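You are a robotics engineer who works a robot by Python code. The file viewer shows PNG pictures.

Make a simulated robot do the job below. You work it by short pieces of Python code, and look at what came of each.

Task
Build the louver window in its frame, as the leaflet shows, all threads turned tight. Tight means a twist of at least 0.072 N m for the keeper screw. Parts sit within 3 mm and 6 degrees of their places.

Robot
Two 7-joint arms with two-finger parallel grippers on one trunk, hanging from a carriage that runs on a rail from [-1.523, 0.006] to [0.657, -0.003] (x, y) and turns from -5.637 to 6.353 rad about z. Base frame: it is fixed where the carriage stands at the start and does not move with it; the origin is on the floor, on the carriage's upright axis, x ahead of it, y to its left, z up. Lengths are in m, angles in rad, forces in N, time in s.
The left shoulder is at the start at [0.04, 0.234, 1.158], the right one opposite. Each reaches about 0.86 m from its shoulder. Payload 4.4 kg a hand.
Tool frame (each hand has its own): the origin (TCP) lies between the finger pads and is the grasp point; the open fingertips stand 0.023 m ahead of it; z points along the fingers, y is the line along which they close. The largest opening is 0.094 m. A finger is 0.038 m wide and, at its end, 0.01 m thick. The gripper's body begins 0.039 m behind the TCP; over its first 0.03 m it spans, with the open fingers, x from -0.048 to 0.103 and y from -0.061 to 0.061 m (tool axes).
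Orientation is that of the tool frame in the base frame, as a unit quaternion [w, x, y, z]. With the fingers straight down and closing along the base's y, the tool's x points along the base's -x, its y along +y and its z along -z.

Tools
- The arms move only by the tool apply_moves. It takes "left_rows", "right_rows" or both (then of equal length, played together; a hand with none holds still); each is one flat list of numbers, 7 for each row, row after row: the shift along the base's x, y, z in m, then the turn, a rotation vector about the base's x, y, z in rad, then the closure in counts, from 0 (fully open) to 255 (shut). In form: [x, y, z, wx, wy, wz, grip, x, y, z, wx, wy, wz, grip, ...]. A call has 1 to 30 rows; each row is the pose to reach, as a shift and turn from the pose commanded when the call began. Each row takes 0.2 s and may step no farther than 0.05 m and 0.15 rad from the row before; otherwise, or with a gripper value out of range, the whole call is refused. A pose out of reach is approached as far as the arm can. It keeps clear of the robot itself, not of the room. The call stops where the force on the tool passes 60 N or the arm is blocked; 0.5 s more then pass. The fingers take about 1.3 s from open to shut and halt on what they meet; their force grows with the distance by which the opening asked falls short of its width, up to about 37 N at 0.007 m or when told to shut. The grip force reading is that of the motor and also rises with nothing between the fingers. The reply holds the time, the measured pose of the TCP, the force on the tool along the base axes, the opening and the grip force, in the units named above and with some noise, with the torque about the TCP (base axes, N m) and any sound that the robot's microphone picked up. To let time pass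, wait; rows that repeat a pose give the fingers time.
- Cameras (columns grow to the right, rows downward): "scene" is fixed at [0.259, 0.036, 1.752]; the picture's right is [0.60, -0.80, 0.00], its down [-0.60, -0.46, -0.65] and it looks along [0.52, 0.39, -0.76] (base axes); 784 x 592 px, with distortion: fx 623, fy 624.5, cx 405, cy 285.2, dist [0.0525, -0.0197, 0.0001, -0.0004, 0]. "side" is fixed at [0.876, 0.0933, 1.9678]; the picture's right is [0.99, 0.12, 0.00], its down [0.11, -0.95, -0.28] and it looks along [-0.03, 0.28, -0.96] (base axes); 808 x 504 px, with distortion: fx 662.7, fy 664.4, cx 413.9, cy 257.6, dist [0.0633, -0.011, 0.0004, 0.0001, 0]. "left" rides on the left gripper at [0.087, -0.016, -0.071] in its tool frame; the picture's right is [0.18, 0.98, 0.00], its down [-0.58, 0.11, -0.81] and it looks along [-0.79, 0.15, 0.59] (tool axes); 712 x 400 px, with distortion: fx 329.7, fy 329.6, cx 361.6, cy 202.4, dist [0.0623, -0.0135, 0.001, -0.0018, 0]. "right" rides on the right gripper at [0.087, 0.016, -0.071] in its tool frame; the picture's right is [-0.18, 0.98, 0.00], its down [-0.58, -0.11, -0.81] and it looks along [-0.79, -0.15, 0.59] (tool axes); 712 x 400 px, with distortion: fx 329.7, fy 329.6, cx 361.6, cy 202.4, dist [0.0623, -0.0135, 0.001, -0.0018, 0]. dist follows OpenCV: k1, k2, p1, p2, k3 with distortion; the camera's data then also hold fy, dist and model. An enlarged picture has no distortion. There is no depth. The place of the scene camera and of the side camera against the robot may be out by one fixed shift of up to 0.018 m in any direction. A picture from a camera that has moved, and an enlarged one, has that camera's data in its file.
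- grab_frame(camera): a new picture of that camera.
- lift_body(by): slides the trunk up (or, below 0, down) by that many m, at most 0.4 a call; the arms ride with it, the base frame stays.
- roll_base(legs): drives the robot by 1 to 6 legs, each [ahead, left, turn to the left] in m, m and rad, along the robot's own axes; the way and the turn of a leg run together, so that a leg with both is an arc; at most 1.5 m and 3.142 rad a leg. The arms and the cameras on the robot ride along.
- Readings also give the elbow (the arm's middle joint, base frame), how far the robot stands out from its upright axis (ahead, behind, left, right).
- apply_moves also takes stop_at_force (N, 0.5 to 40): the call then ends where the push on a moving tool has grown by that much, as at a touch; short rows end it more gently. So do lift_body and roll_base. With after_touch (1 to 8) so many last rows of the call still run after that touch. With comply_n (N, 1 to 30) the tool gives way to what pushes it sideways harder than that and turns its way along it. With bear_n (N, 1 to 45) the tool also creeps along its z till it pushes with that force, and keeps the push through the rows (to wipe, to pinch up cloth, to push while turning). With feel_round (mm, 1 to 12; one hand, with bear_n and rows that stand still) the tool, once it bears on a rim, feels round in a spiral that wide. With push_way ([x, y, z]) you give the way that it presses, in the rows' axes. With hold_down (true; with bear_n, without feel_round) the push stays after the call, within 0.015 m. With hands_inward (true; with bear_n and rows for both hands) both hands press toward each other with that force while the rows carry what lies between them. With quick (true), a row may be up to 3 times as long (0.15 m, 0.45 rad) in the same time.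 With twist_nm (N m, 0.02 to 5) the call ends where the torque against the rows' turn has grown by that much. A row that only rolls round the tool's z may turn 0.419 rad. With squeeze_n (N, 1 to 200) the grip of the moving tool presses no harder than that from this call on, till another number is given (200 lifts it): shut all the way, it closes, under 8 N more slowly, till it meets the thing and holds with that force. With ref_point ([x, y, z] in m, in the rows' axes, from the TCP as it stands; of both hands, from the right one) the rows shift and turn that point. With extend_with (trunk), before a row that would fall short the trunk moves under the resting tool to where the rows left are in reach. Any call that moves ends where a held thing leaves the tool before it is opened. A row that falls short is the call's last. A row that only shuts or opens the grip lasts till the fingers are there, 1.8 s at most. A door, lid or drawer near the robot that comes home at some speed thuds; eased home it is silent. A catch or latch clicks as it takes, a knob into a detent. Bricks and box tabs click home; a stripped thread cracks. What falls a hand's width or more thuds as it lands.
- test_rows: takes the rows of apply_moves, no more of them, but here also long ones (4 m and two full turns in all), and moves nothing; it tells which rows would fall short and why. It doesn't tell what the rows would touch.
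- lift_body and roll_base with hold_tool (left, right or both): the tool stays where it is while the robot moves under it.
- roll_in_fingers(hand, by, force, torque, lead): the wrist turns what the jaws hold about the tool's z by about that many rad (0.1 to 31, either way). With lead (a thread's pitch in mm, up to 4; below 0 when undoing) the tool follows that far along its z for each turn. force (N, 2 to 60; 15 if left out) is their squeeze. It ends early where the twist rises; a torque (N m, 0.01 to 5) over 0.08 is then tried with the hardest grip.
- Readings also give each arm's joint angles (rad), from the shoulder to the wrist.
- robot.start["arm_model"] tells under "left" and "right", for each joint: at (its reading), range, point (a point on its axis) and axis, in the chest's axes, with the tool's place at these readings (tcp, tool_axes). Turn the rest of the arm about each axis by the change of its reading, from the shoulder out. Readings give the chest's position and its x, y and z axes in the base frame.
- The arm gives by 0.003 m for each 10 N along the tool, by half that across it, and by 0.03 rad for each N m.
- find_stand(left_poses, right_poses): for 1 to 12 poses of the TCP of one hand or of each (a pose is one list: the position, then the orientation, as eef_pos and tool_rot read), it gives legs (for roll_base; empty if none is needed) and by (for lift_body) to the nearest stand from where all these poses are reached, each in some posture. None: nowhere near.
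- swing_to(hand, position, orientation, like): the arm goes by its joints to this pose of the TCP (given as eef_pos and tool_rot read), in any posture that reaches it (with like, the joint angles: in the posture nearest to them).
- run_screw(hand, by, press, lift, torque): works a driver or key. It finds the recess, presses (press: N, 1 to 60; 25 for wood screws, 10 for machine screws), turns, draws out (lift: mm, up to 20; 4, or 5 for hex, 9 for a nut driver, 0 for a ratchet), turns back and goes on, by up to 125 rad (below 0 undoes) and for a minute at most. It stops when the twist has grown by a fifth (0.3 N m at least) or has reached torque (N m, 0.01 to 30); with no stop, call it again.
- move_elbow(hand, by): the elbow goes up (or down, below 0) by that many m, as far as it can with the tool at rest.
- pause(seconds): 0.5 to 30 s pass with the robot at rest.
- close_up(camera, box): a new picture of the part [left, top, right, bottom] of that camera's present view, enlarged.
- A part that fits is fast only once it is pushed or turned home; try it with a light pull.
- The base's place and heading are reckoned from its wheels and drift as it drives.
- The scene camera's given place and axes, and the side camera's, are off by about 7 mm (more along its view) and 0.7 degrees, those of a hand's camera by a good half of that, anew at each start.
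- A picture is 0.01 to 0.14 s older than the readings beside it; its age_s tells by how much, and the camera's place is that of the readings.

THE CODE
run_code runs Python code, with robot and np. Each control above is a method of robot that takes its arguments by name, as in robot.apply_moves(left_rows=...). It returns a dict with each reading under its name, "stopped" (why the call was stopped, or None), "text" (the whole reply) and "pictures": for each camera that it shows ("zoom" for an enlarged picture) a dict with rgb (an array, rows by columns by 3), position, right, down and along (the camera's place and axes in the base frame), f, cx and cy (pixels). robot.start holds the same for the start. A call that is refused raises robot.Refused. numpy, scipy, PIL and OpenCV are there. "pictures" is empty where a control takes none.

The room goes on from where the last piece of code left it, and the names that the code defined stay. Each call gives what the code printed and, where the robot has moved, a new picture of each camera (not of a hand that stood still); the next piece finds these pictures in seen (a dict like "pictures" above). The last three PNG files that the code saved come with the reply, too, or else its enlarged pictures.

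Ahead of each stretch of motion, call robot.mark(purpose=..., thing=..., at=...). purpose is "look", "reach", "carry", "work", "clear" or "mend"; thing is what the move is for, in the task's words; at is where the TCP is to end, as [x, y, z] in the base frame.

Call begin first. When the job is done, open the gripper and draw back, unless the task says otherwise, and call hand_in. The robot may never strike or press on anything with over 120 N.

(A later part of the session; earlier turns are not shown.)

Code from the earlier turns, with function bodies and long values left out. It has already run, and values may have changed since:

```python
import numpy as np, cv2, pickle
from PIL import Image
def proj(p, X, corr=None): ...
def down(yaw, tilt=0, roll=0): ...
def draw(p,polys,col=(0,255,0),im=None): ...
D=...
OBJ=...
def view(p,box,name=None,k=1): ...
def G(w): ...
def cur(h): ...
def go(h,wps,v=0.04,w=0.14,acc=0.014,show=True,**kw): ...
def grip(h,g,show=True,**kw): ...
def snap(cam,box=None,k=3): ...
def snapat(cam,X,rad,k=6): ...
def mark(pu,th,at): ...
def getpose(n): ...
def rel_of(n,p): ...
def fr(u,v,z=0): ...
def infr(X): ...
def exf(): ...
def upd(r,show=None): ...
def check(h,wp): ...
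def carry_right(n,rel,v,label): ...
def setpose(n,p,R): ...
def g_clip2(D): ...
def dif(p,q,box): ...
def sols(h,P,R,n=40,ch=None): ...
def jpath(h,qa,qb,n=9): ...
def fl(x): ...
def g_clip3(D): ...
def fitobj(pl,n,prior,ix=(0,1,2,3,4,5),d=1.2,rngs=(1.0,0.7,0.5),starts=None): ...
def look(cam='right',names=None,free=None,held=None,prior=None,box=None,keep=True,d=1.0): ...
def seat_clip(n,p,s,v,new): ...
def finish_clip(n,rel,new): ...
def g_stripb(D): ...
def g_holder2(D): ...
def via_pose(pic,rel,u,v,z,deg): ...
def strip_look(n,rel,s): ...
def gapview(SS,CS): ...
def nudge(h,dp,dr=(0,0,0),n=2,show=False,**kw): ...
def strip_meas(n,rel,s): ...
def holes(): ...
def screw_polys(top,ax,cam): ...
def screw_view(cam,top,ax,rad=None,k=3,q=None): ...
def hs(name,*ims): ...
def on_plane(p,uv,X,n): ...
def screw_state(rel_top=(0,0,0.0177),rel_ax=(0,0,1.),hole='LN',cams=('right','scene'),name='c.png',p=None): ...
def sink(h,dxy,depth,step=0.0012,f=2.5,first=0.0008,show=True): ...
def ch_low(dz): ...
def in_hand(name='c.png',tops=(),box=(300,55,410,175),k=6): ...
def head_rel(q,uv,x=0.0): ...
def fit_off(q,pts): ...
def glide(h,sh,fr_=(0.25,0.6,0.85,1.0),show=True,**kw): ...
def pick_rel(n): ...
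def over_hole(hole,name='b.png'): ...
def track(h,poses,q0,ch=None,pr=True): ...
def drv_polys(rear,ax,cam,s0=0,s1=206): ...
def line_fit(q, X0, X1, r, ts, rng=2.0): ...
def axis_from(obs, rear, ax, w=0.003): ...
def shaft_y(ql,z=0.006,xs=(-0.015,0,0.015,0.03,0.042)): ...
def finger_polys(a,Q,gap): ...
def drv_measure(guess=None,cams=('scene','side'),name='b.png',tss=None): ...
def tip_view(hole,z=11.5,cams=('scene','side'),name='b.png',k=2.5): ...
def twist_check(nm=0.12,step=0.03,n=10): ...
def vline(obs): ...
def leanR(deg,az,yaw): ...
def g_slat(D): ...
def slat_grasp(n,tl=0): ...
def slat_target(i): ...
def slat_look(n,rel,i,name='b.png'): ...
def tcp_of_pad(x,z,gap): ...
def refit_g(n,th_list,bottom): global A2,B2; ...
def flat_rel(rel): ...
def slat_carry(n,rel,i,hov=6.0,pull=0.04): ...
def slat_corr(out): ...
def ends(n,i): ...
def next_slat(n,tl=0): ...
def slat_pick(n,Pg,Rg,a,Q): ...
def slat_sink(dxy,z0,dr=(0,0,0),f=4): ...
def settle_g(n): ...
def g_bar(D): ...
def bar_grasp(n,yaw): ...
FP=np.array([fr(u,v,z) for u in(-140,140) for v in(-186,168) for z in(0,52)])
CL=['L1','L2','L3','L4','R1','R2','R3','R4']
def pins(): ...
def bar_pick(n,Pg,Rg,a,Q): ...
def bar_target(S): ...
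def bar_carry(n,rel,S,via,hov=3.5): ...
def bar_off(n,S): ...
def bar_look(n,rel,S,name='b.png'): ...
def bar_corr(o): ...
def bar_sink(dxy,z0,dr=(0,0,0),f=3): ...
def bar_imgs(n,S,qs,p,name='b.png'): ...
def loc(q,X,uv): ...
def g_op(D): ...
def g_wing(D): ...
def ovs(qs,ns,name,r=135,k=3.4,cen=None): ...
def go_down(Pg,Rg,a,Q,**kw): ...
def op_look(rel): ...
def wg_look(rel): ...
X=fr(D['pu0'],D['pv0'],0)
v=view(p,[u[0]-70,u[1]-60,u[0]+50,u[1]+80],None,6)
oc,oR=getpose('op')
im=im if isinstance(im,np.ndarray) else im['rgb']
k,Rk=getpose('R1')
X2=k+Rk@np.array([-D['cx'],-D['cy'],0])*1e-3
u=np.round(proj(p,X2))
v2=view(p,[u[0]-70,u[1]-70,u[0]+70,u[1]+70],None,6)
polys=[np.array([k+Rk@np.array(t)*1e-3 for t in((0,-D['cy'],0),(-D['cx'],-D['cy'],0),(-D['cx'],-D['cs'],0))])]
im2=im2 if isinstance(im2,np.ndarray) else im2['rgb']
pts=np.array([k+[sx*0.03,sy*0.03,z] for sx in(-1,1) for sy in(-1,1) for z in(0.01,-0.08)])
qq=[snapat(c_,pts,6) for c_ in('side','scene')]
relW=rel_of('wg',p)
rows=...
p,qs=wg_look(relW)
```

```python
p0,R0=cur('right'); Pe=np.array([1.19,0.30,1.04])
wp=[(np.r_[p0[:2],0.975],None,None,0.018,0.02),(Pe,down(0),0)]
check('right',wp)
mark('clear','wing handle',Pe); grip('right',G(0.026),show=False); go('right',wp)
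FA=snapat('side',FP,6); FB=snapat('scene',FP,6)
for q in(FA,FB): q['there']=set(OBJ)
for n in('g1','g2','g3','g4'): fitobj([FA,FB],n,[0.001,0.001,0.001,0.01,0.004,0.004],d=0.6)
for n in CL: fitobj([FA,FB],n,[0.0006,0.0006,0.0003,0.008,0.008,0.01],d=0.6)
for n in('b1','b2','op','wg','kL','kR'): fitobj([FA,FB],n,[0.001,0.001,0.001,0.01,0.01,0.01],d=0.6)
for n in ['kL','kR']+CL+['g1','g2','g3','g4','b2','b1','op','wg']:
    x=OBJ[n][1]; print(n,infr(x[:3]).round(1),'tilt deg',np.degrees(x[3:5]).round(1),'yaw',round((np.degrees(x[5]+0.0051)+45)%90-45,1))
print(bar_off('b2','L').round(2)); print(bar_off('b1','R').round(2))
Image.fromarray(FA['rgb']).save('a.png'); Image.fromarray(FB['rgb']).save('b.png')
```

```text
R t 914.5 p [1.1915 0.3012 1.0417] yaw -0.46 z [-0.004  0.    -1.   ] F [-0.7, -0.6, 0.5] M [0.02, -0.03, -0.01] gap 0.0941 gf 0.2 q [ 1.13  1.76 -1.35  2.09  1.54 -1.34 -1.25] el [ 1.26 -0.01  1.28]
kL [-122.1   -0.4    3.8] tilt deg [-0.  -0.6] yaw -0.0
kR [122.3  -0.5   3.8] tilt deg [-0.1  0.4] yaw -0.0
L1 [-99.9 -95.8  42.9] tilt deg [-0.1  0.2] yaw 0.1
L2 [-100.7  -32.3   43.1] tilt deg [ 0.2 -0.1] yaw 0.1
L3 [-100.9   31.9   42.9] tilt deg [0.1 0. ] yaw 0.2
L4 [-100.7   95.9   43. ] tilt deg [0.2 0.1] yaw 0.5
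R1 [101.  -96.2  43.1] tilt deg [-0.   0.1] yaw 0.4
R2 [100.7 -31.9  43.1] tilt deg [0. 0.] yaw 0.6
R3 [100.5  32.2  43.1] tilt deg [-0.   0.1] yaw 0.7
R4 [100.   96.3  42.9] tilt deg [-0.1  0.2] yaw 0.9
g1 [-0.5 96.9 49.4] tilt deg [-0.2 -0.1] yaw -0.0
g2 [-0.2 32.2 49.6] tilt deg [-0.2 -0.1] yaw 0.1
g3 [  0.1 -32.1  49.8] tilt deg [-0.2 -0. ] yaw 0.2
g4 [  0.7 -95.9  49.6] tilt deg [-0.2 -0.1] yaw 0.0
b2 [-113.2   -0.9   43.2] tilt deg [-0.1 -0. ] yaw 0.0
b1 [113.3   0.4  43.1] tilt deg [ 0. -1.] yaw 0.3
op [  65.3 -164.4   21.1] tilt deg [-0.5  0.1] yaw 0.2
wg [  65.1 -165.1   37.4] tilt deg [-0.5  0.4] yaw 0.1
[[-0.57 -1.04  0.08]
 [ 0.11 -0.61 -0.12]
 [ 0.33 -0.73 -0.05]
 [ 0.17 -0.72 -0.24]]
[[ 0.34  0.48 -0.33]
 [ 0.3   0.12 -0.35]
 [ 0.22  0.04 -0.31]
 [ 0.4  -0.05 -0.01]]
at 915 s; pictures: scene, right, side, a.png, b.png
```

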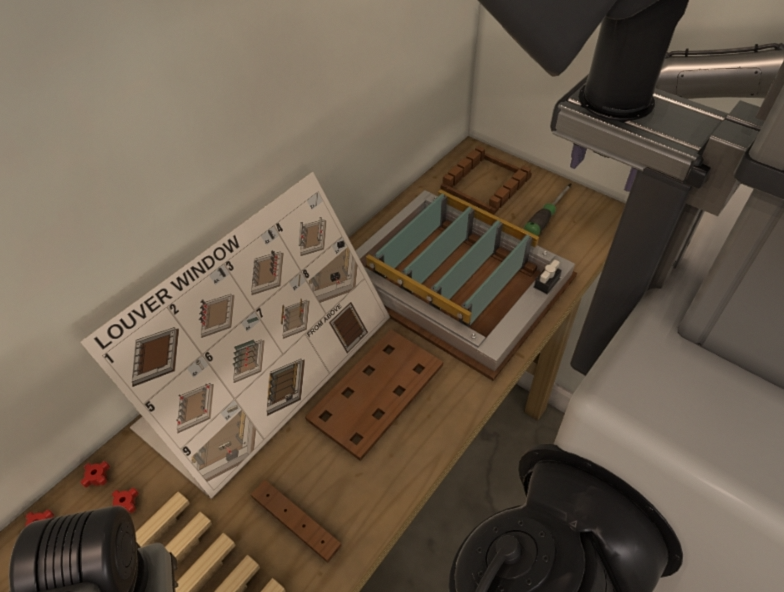

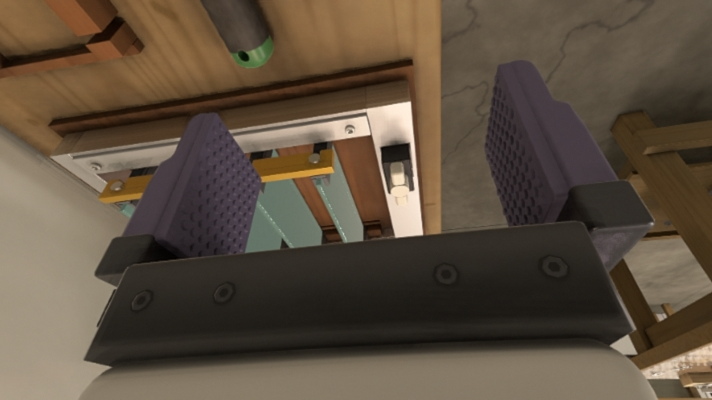

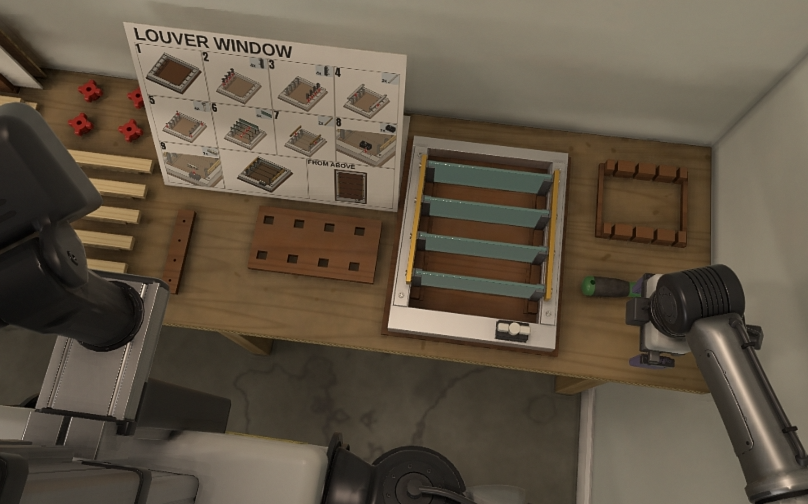

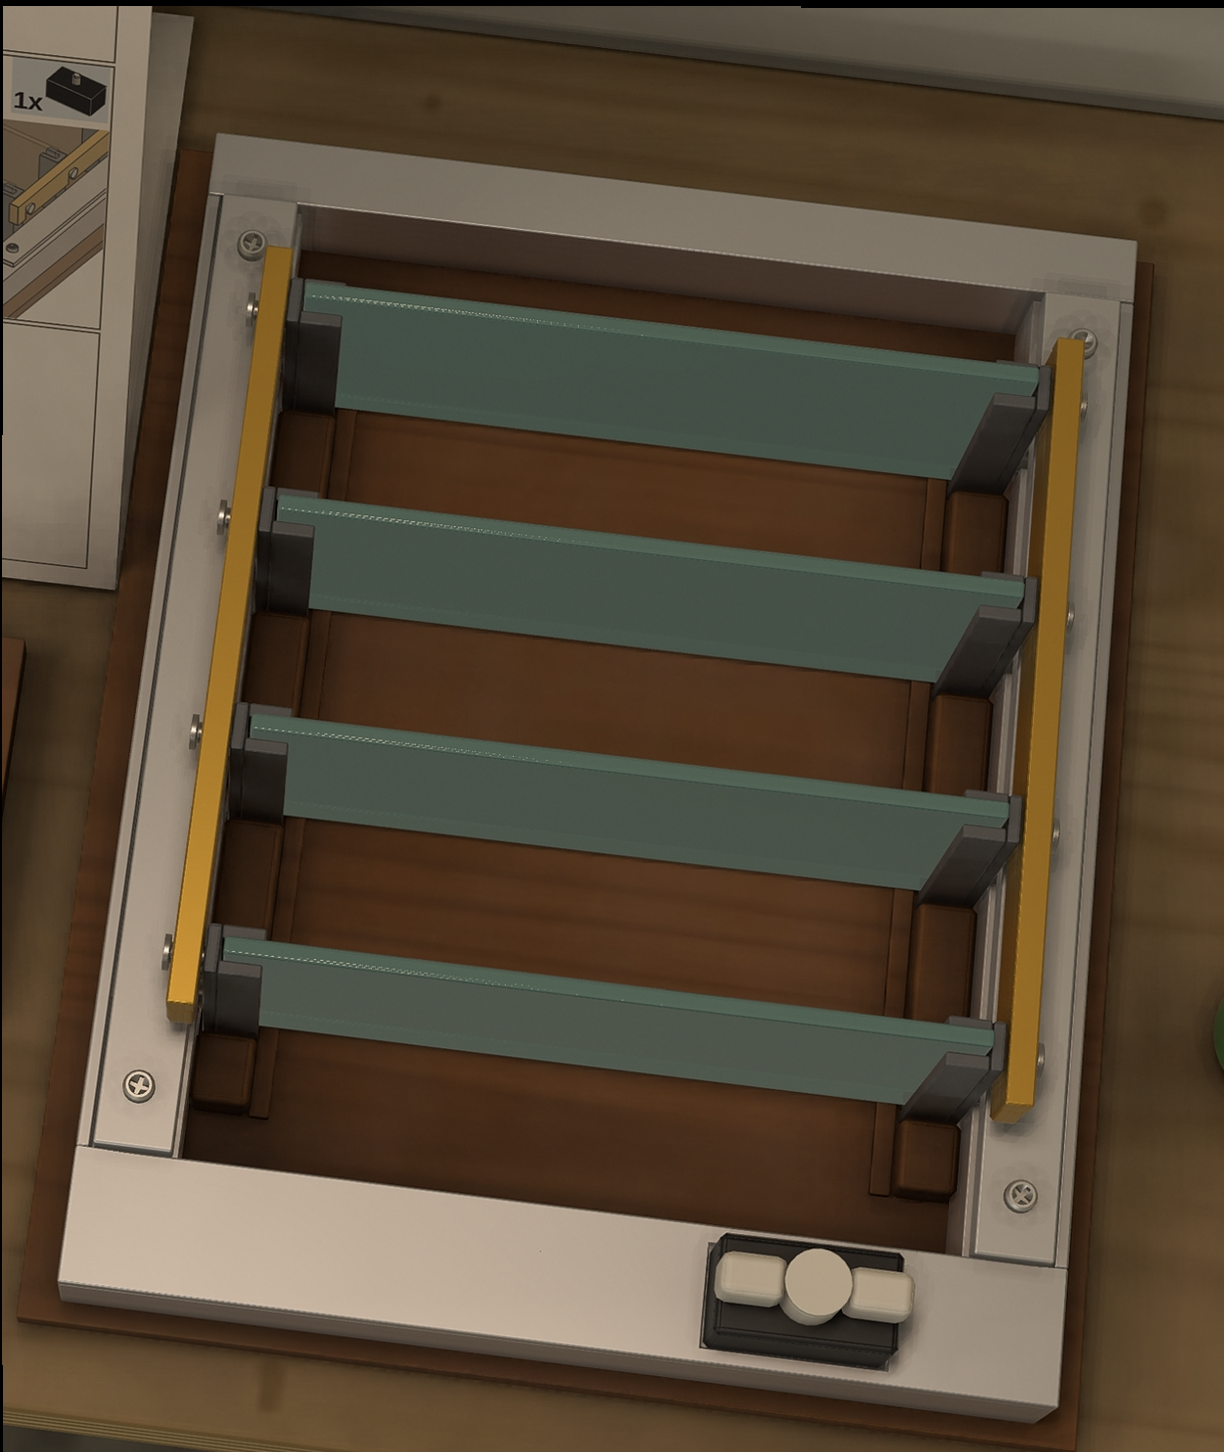

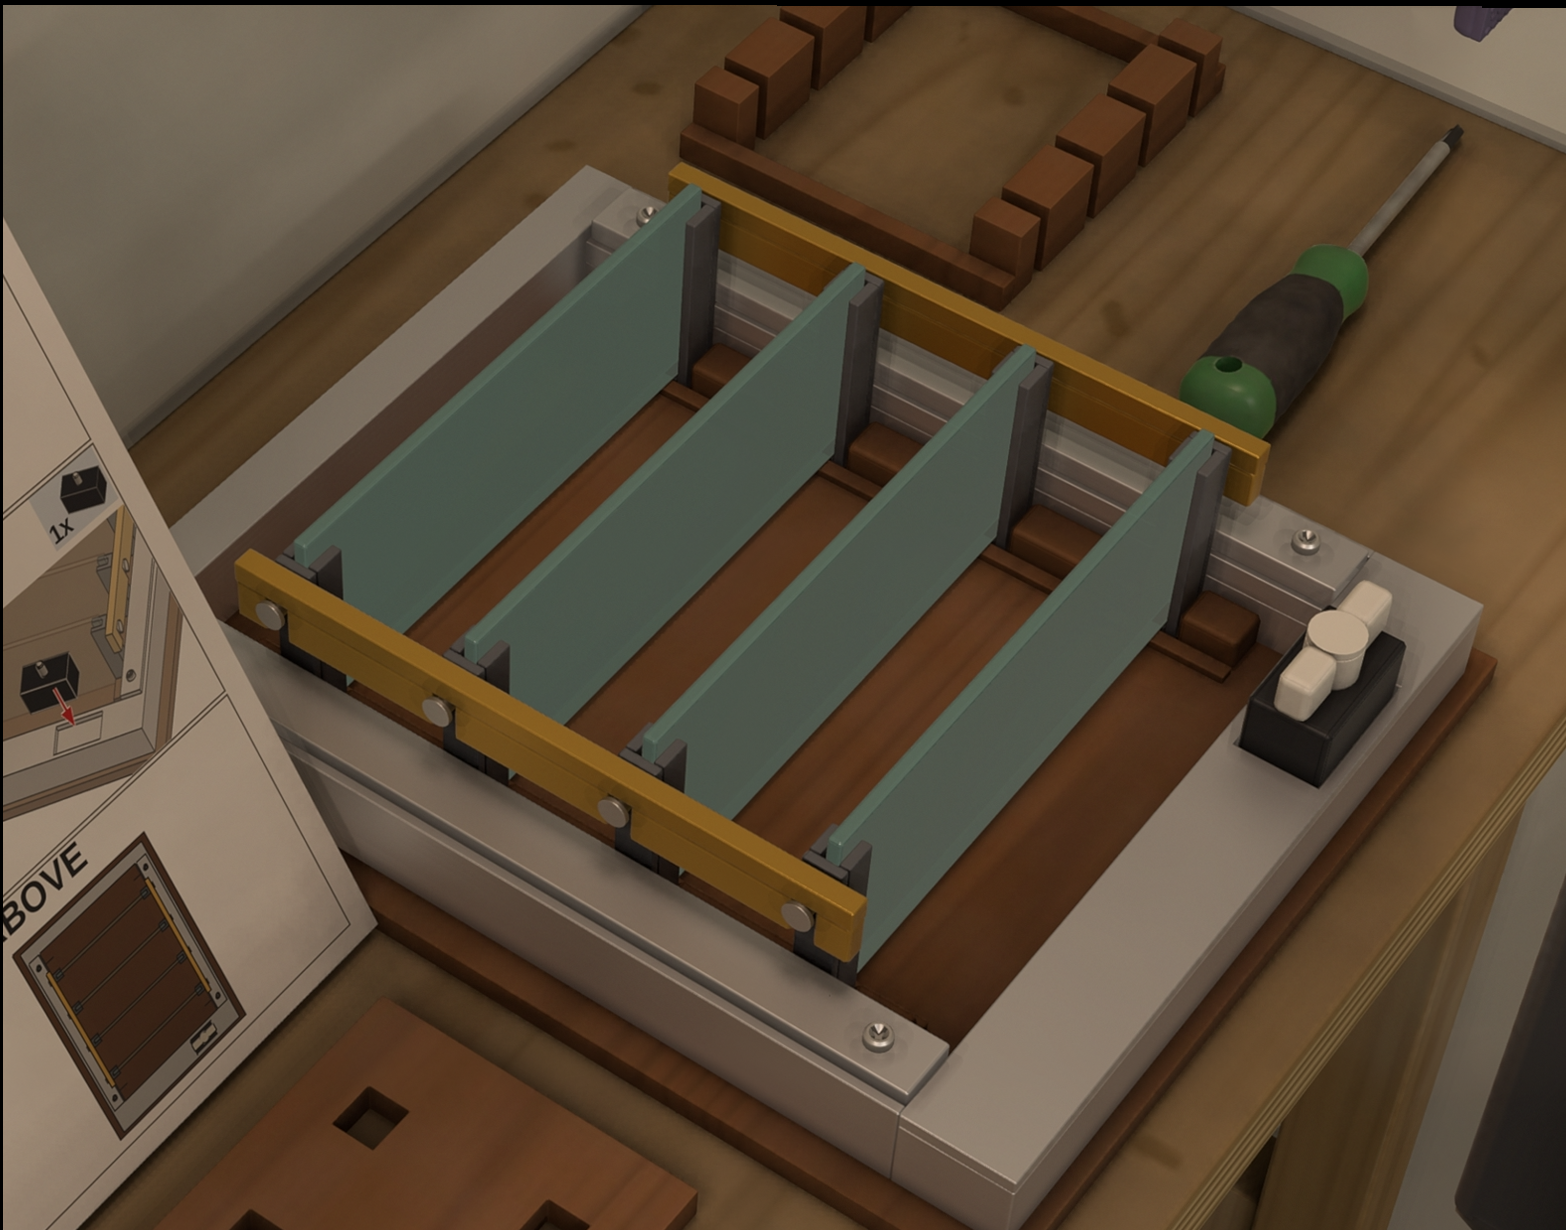

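```python
s0=robot.start['pictures']; now={c:robot.grab_frame(camera=c)['pictures'][c]['rgb'] for c in('side','scene')}
Image.fromarray(np.vstack([np.hstack([s0['side']['rgb'],now['side']]),np.hstack([np.pad(s0['scene']['rgb'],((0,0),(0,24),(0,0))),np.pad(now['scene'],((0,0),(0,24),(0,0)))])])).save('a.png')
l=snap('side',[120,18,412,214],6); Image.fromarray(l['rgb']).save('b.png')
ims=[]
for q in(FA,FB):
    ims.append(np.hstack([view(q,[*(np.round(proj(q,fr(u,v,6)))-36),*(np.round(proj(q,fr(u,v,6)))+36)],None,6)['rgb'][:430,:430] for u in(-122.4,122.4) for v in(-128.2,128.2)]))
Image.fromarray(np.vstack(ims)).save('c.png')
```

```text
at 915 s; pictures: a.png, b.png, c.png
```

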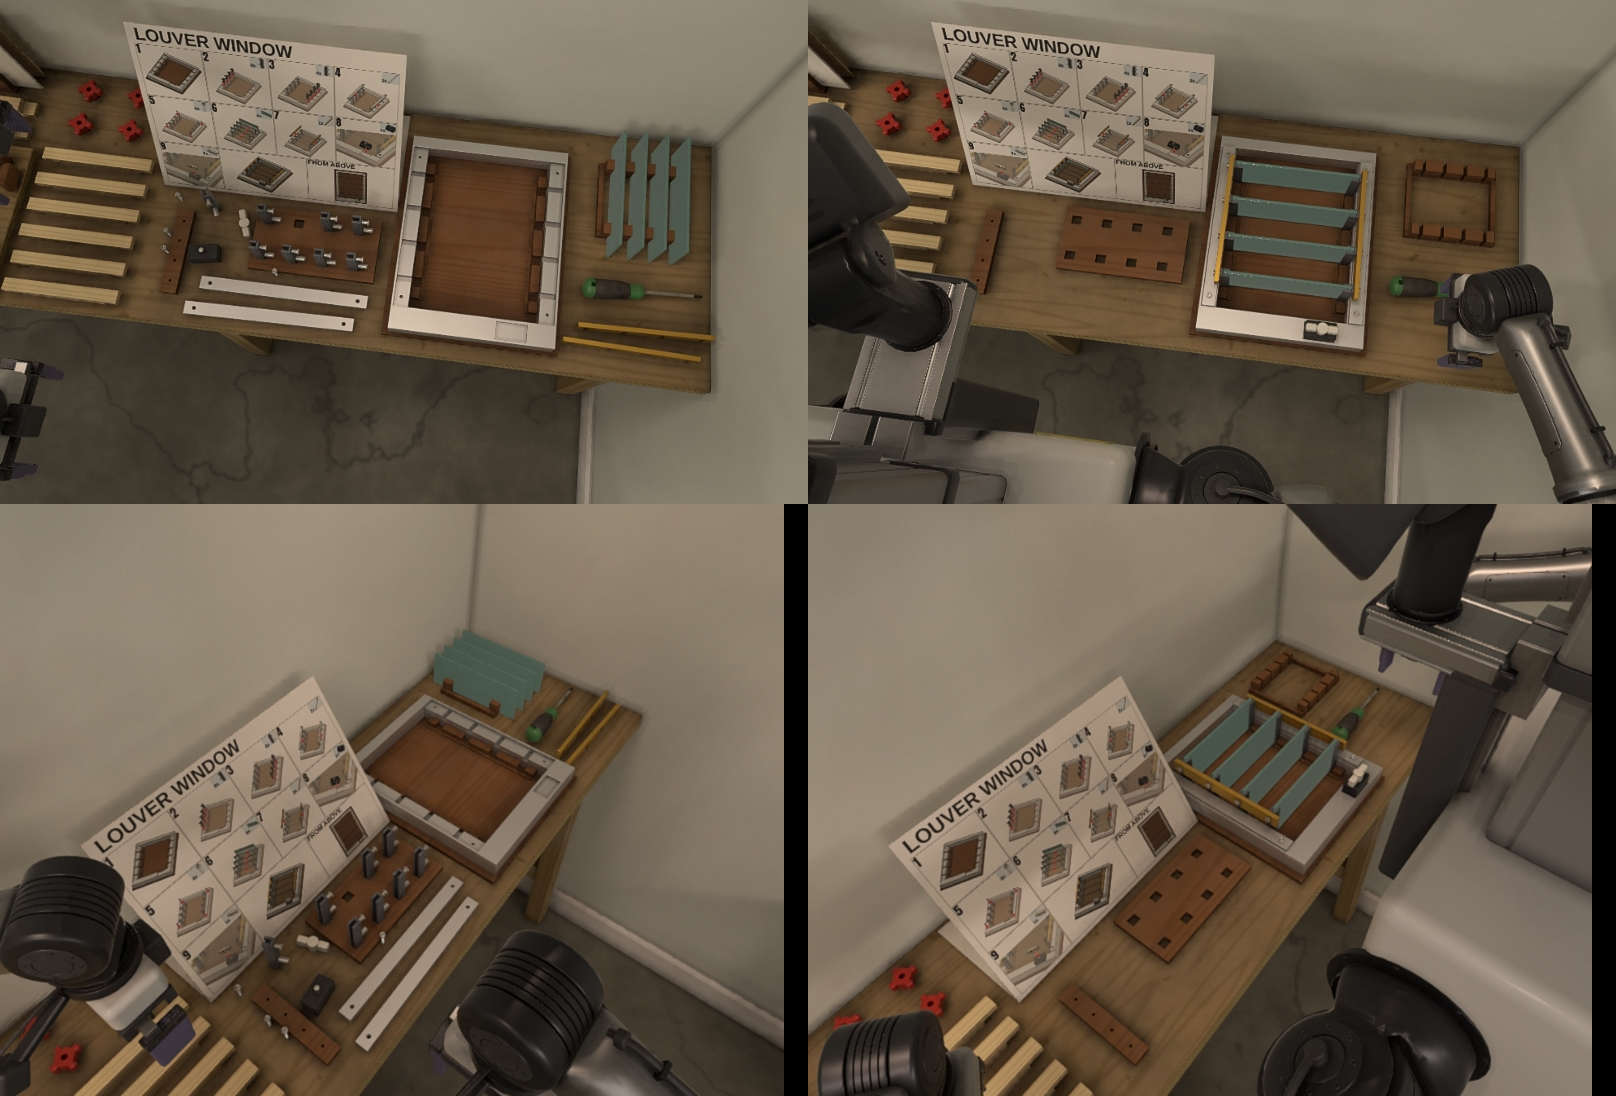

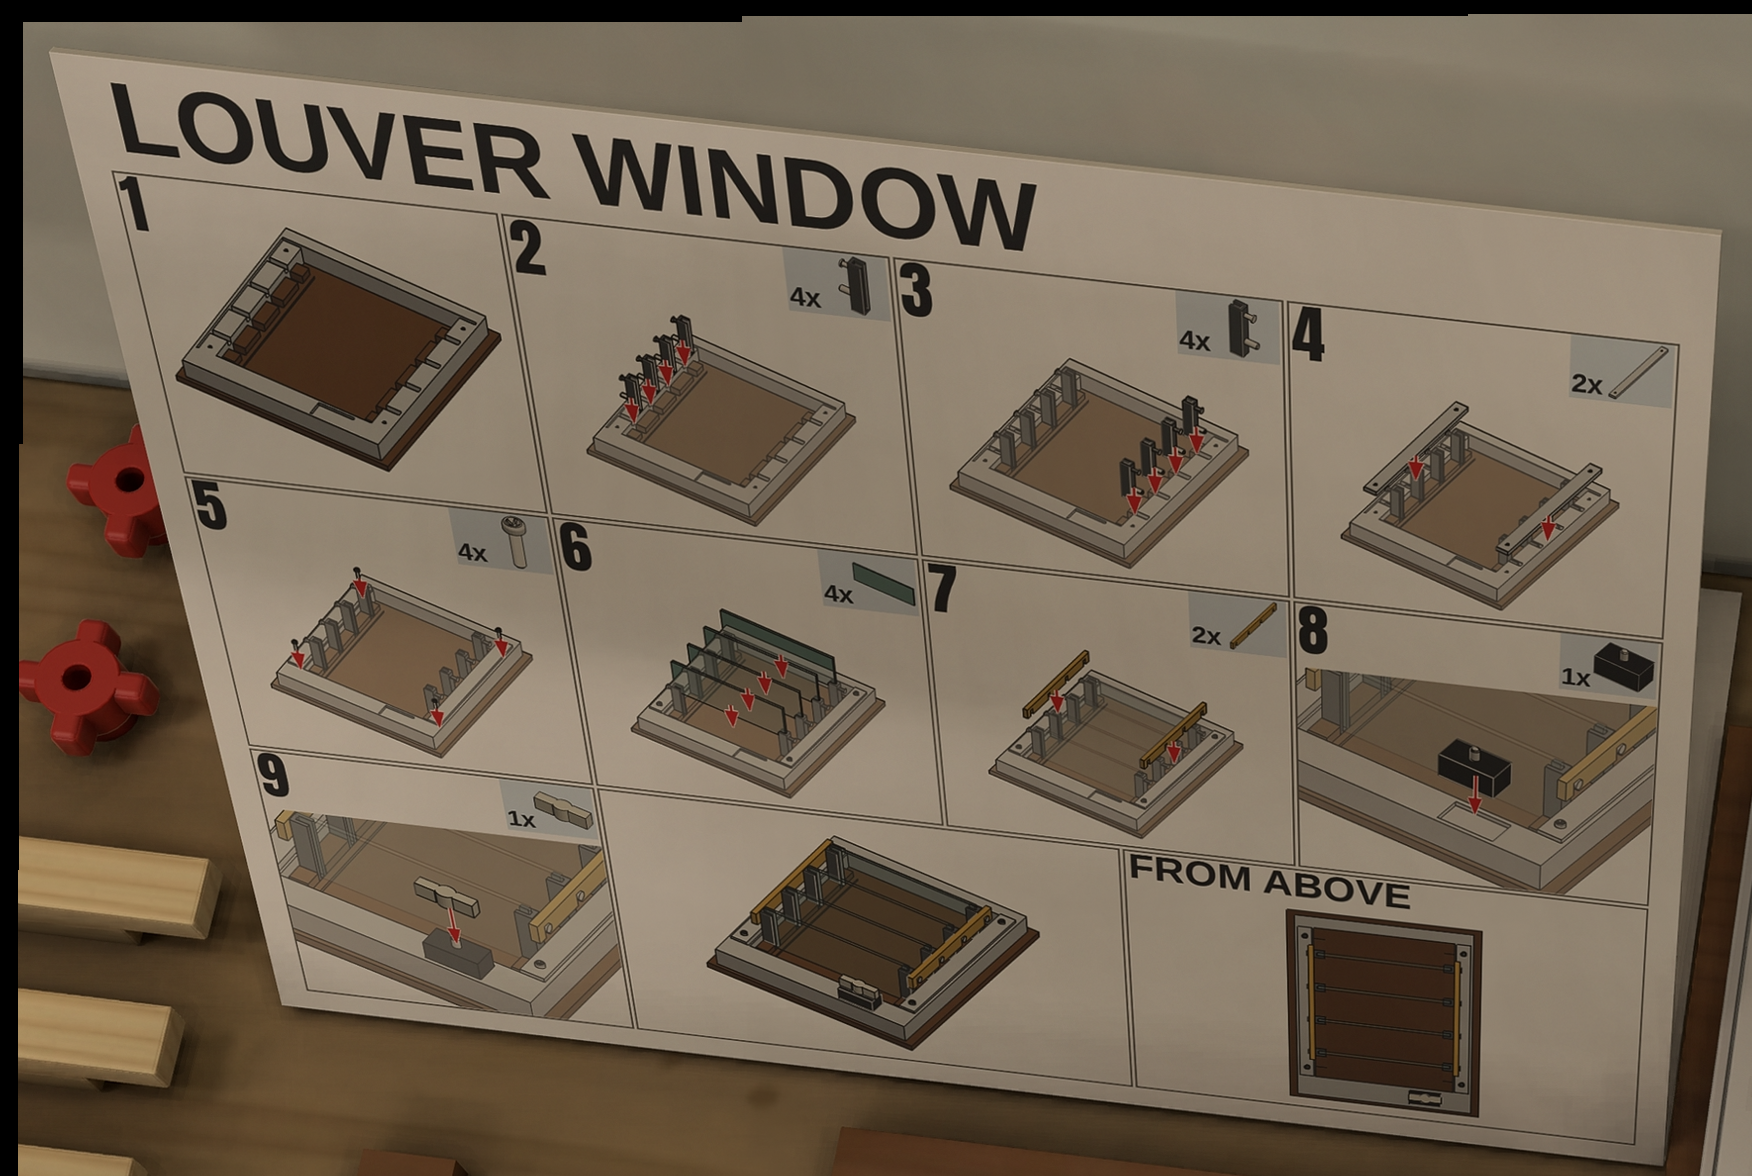

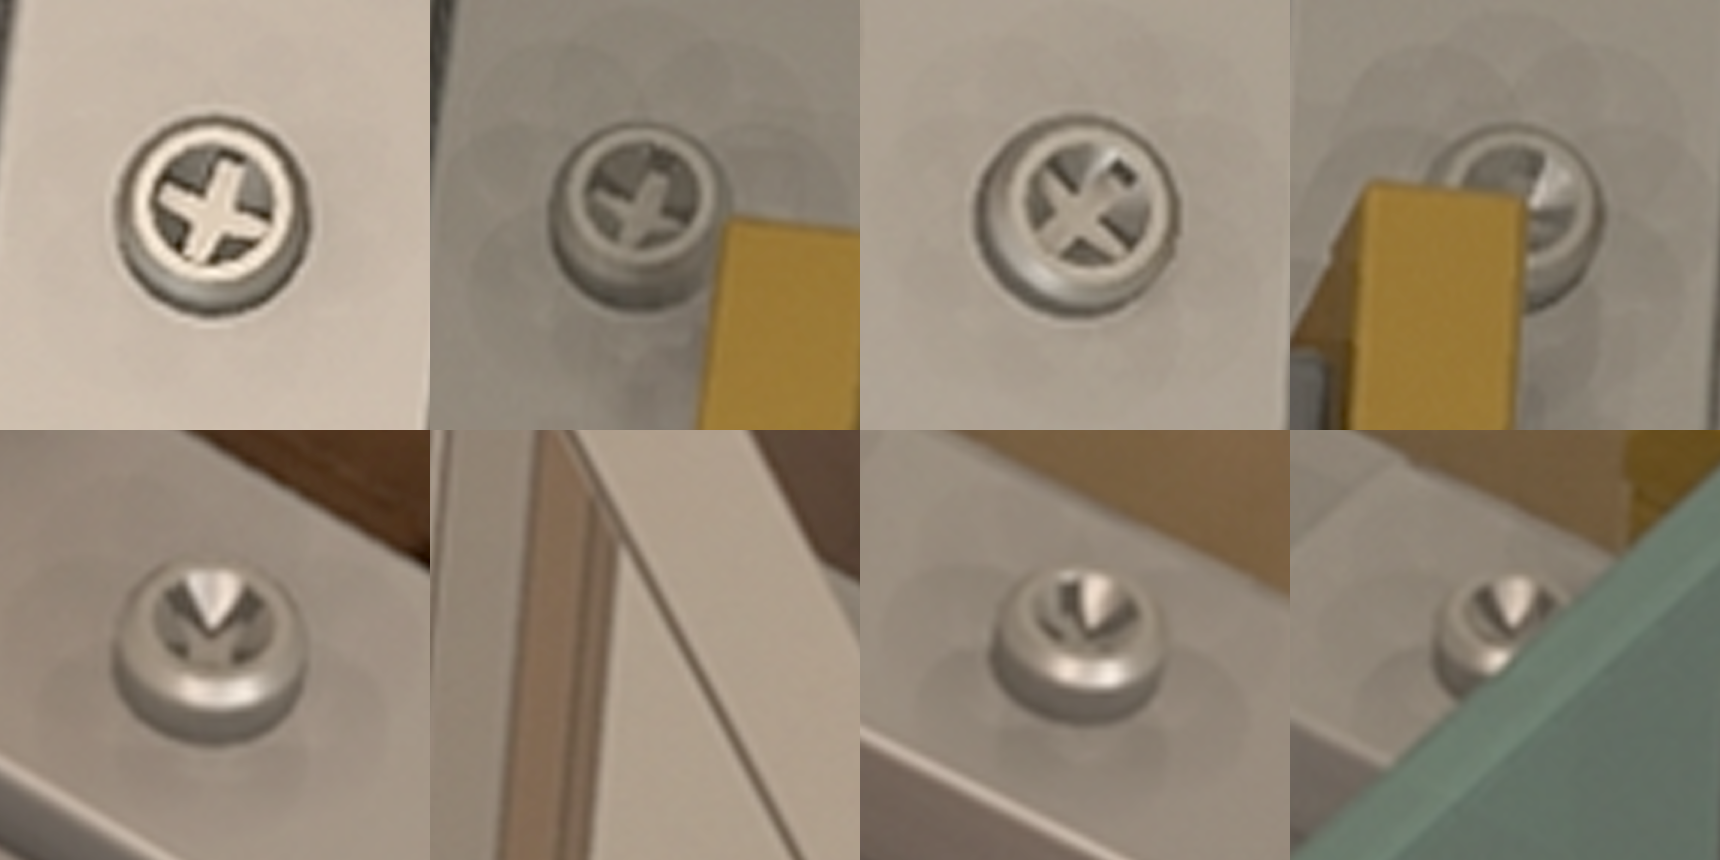

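Request:
hand_in()

```text
Handed in.
```

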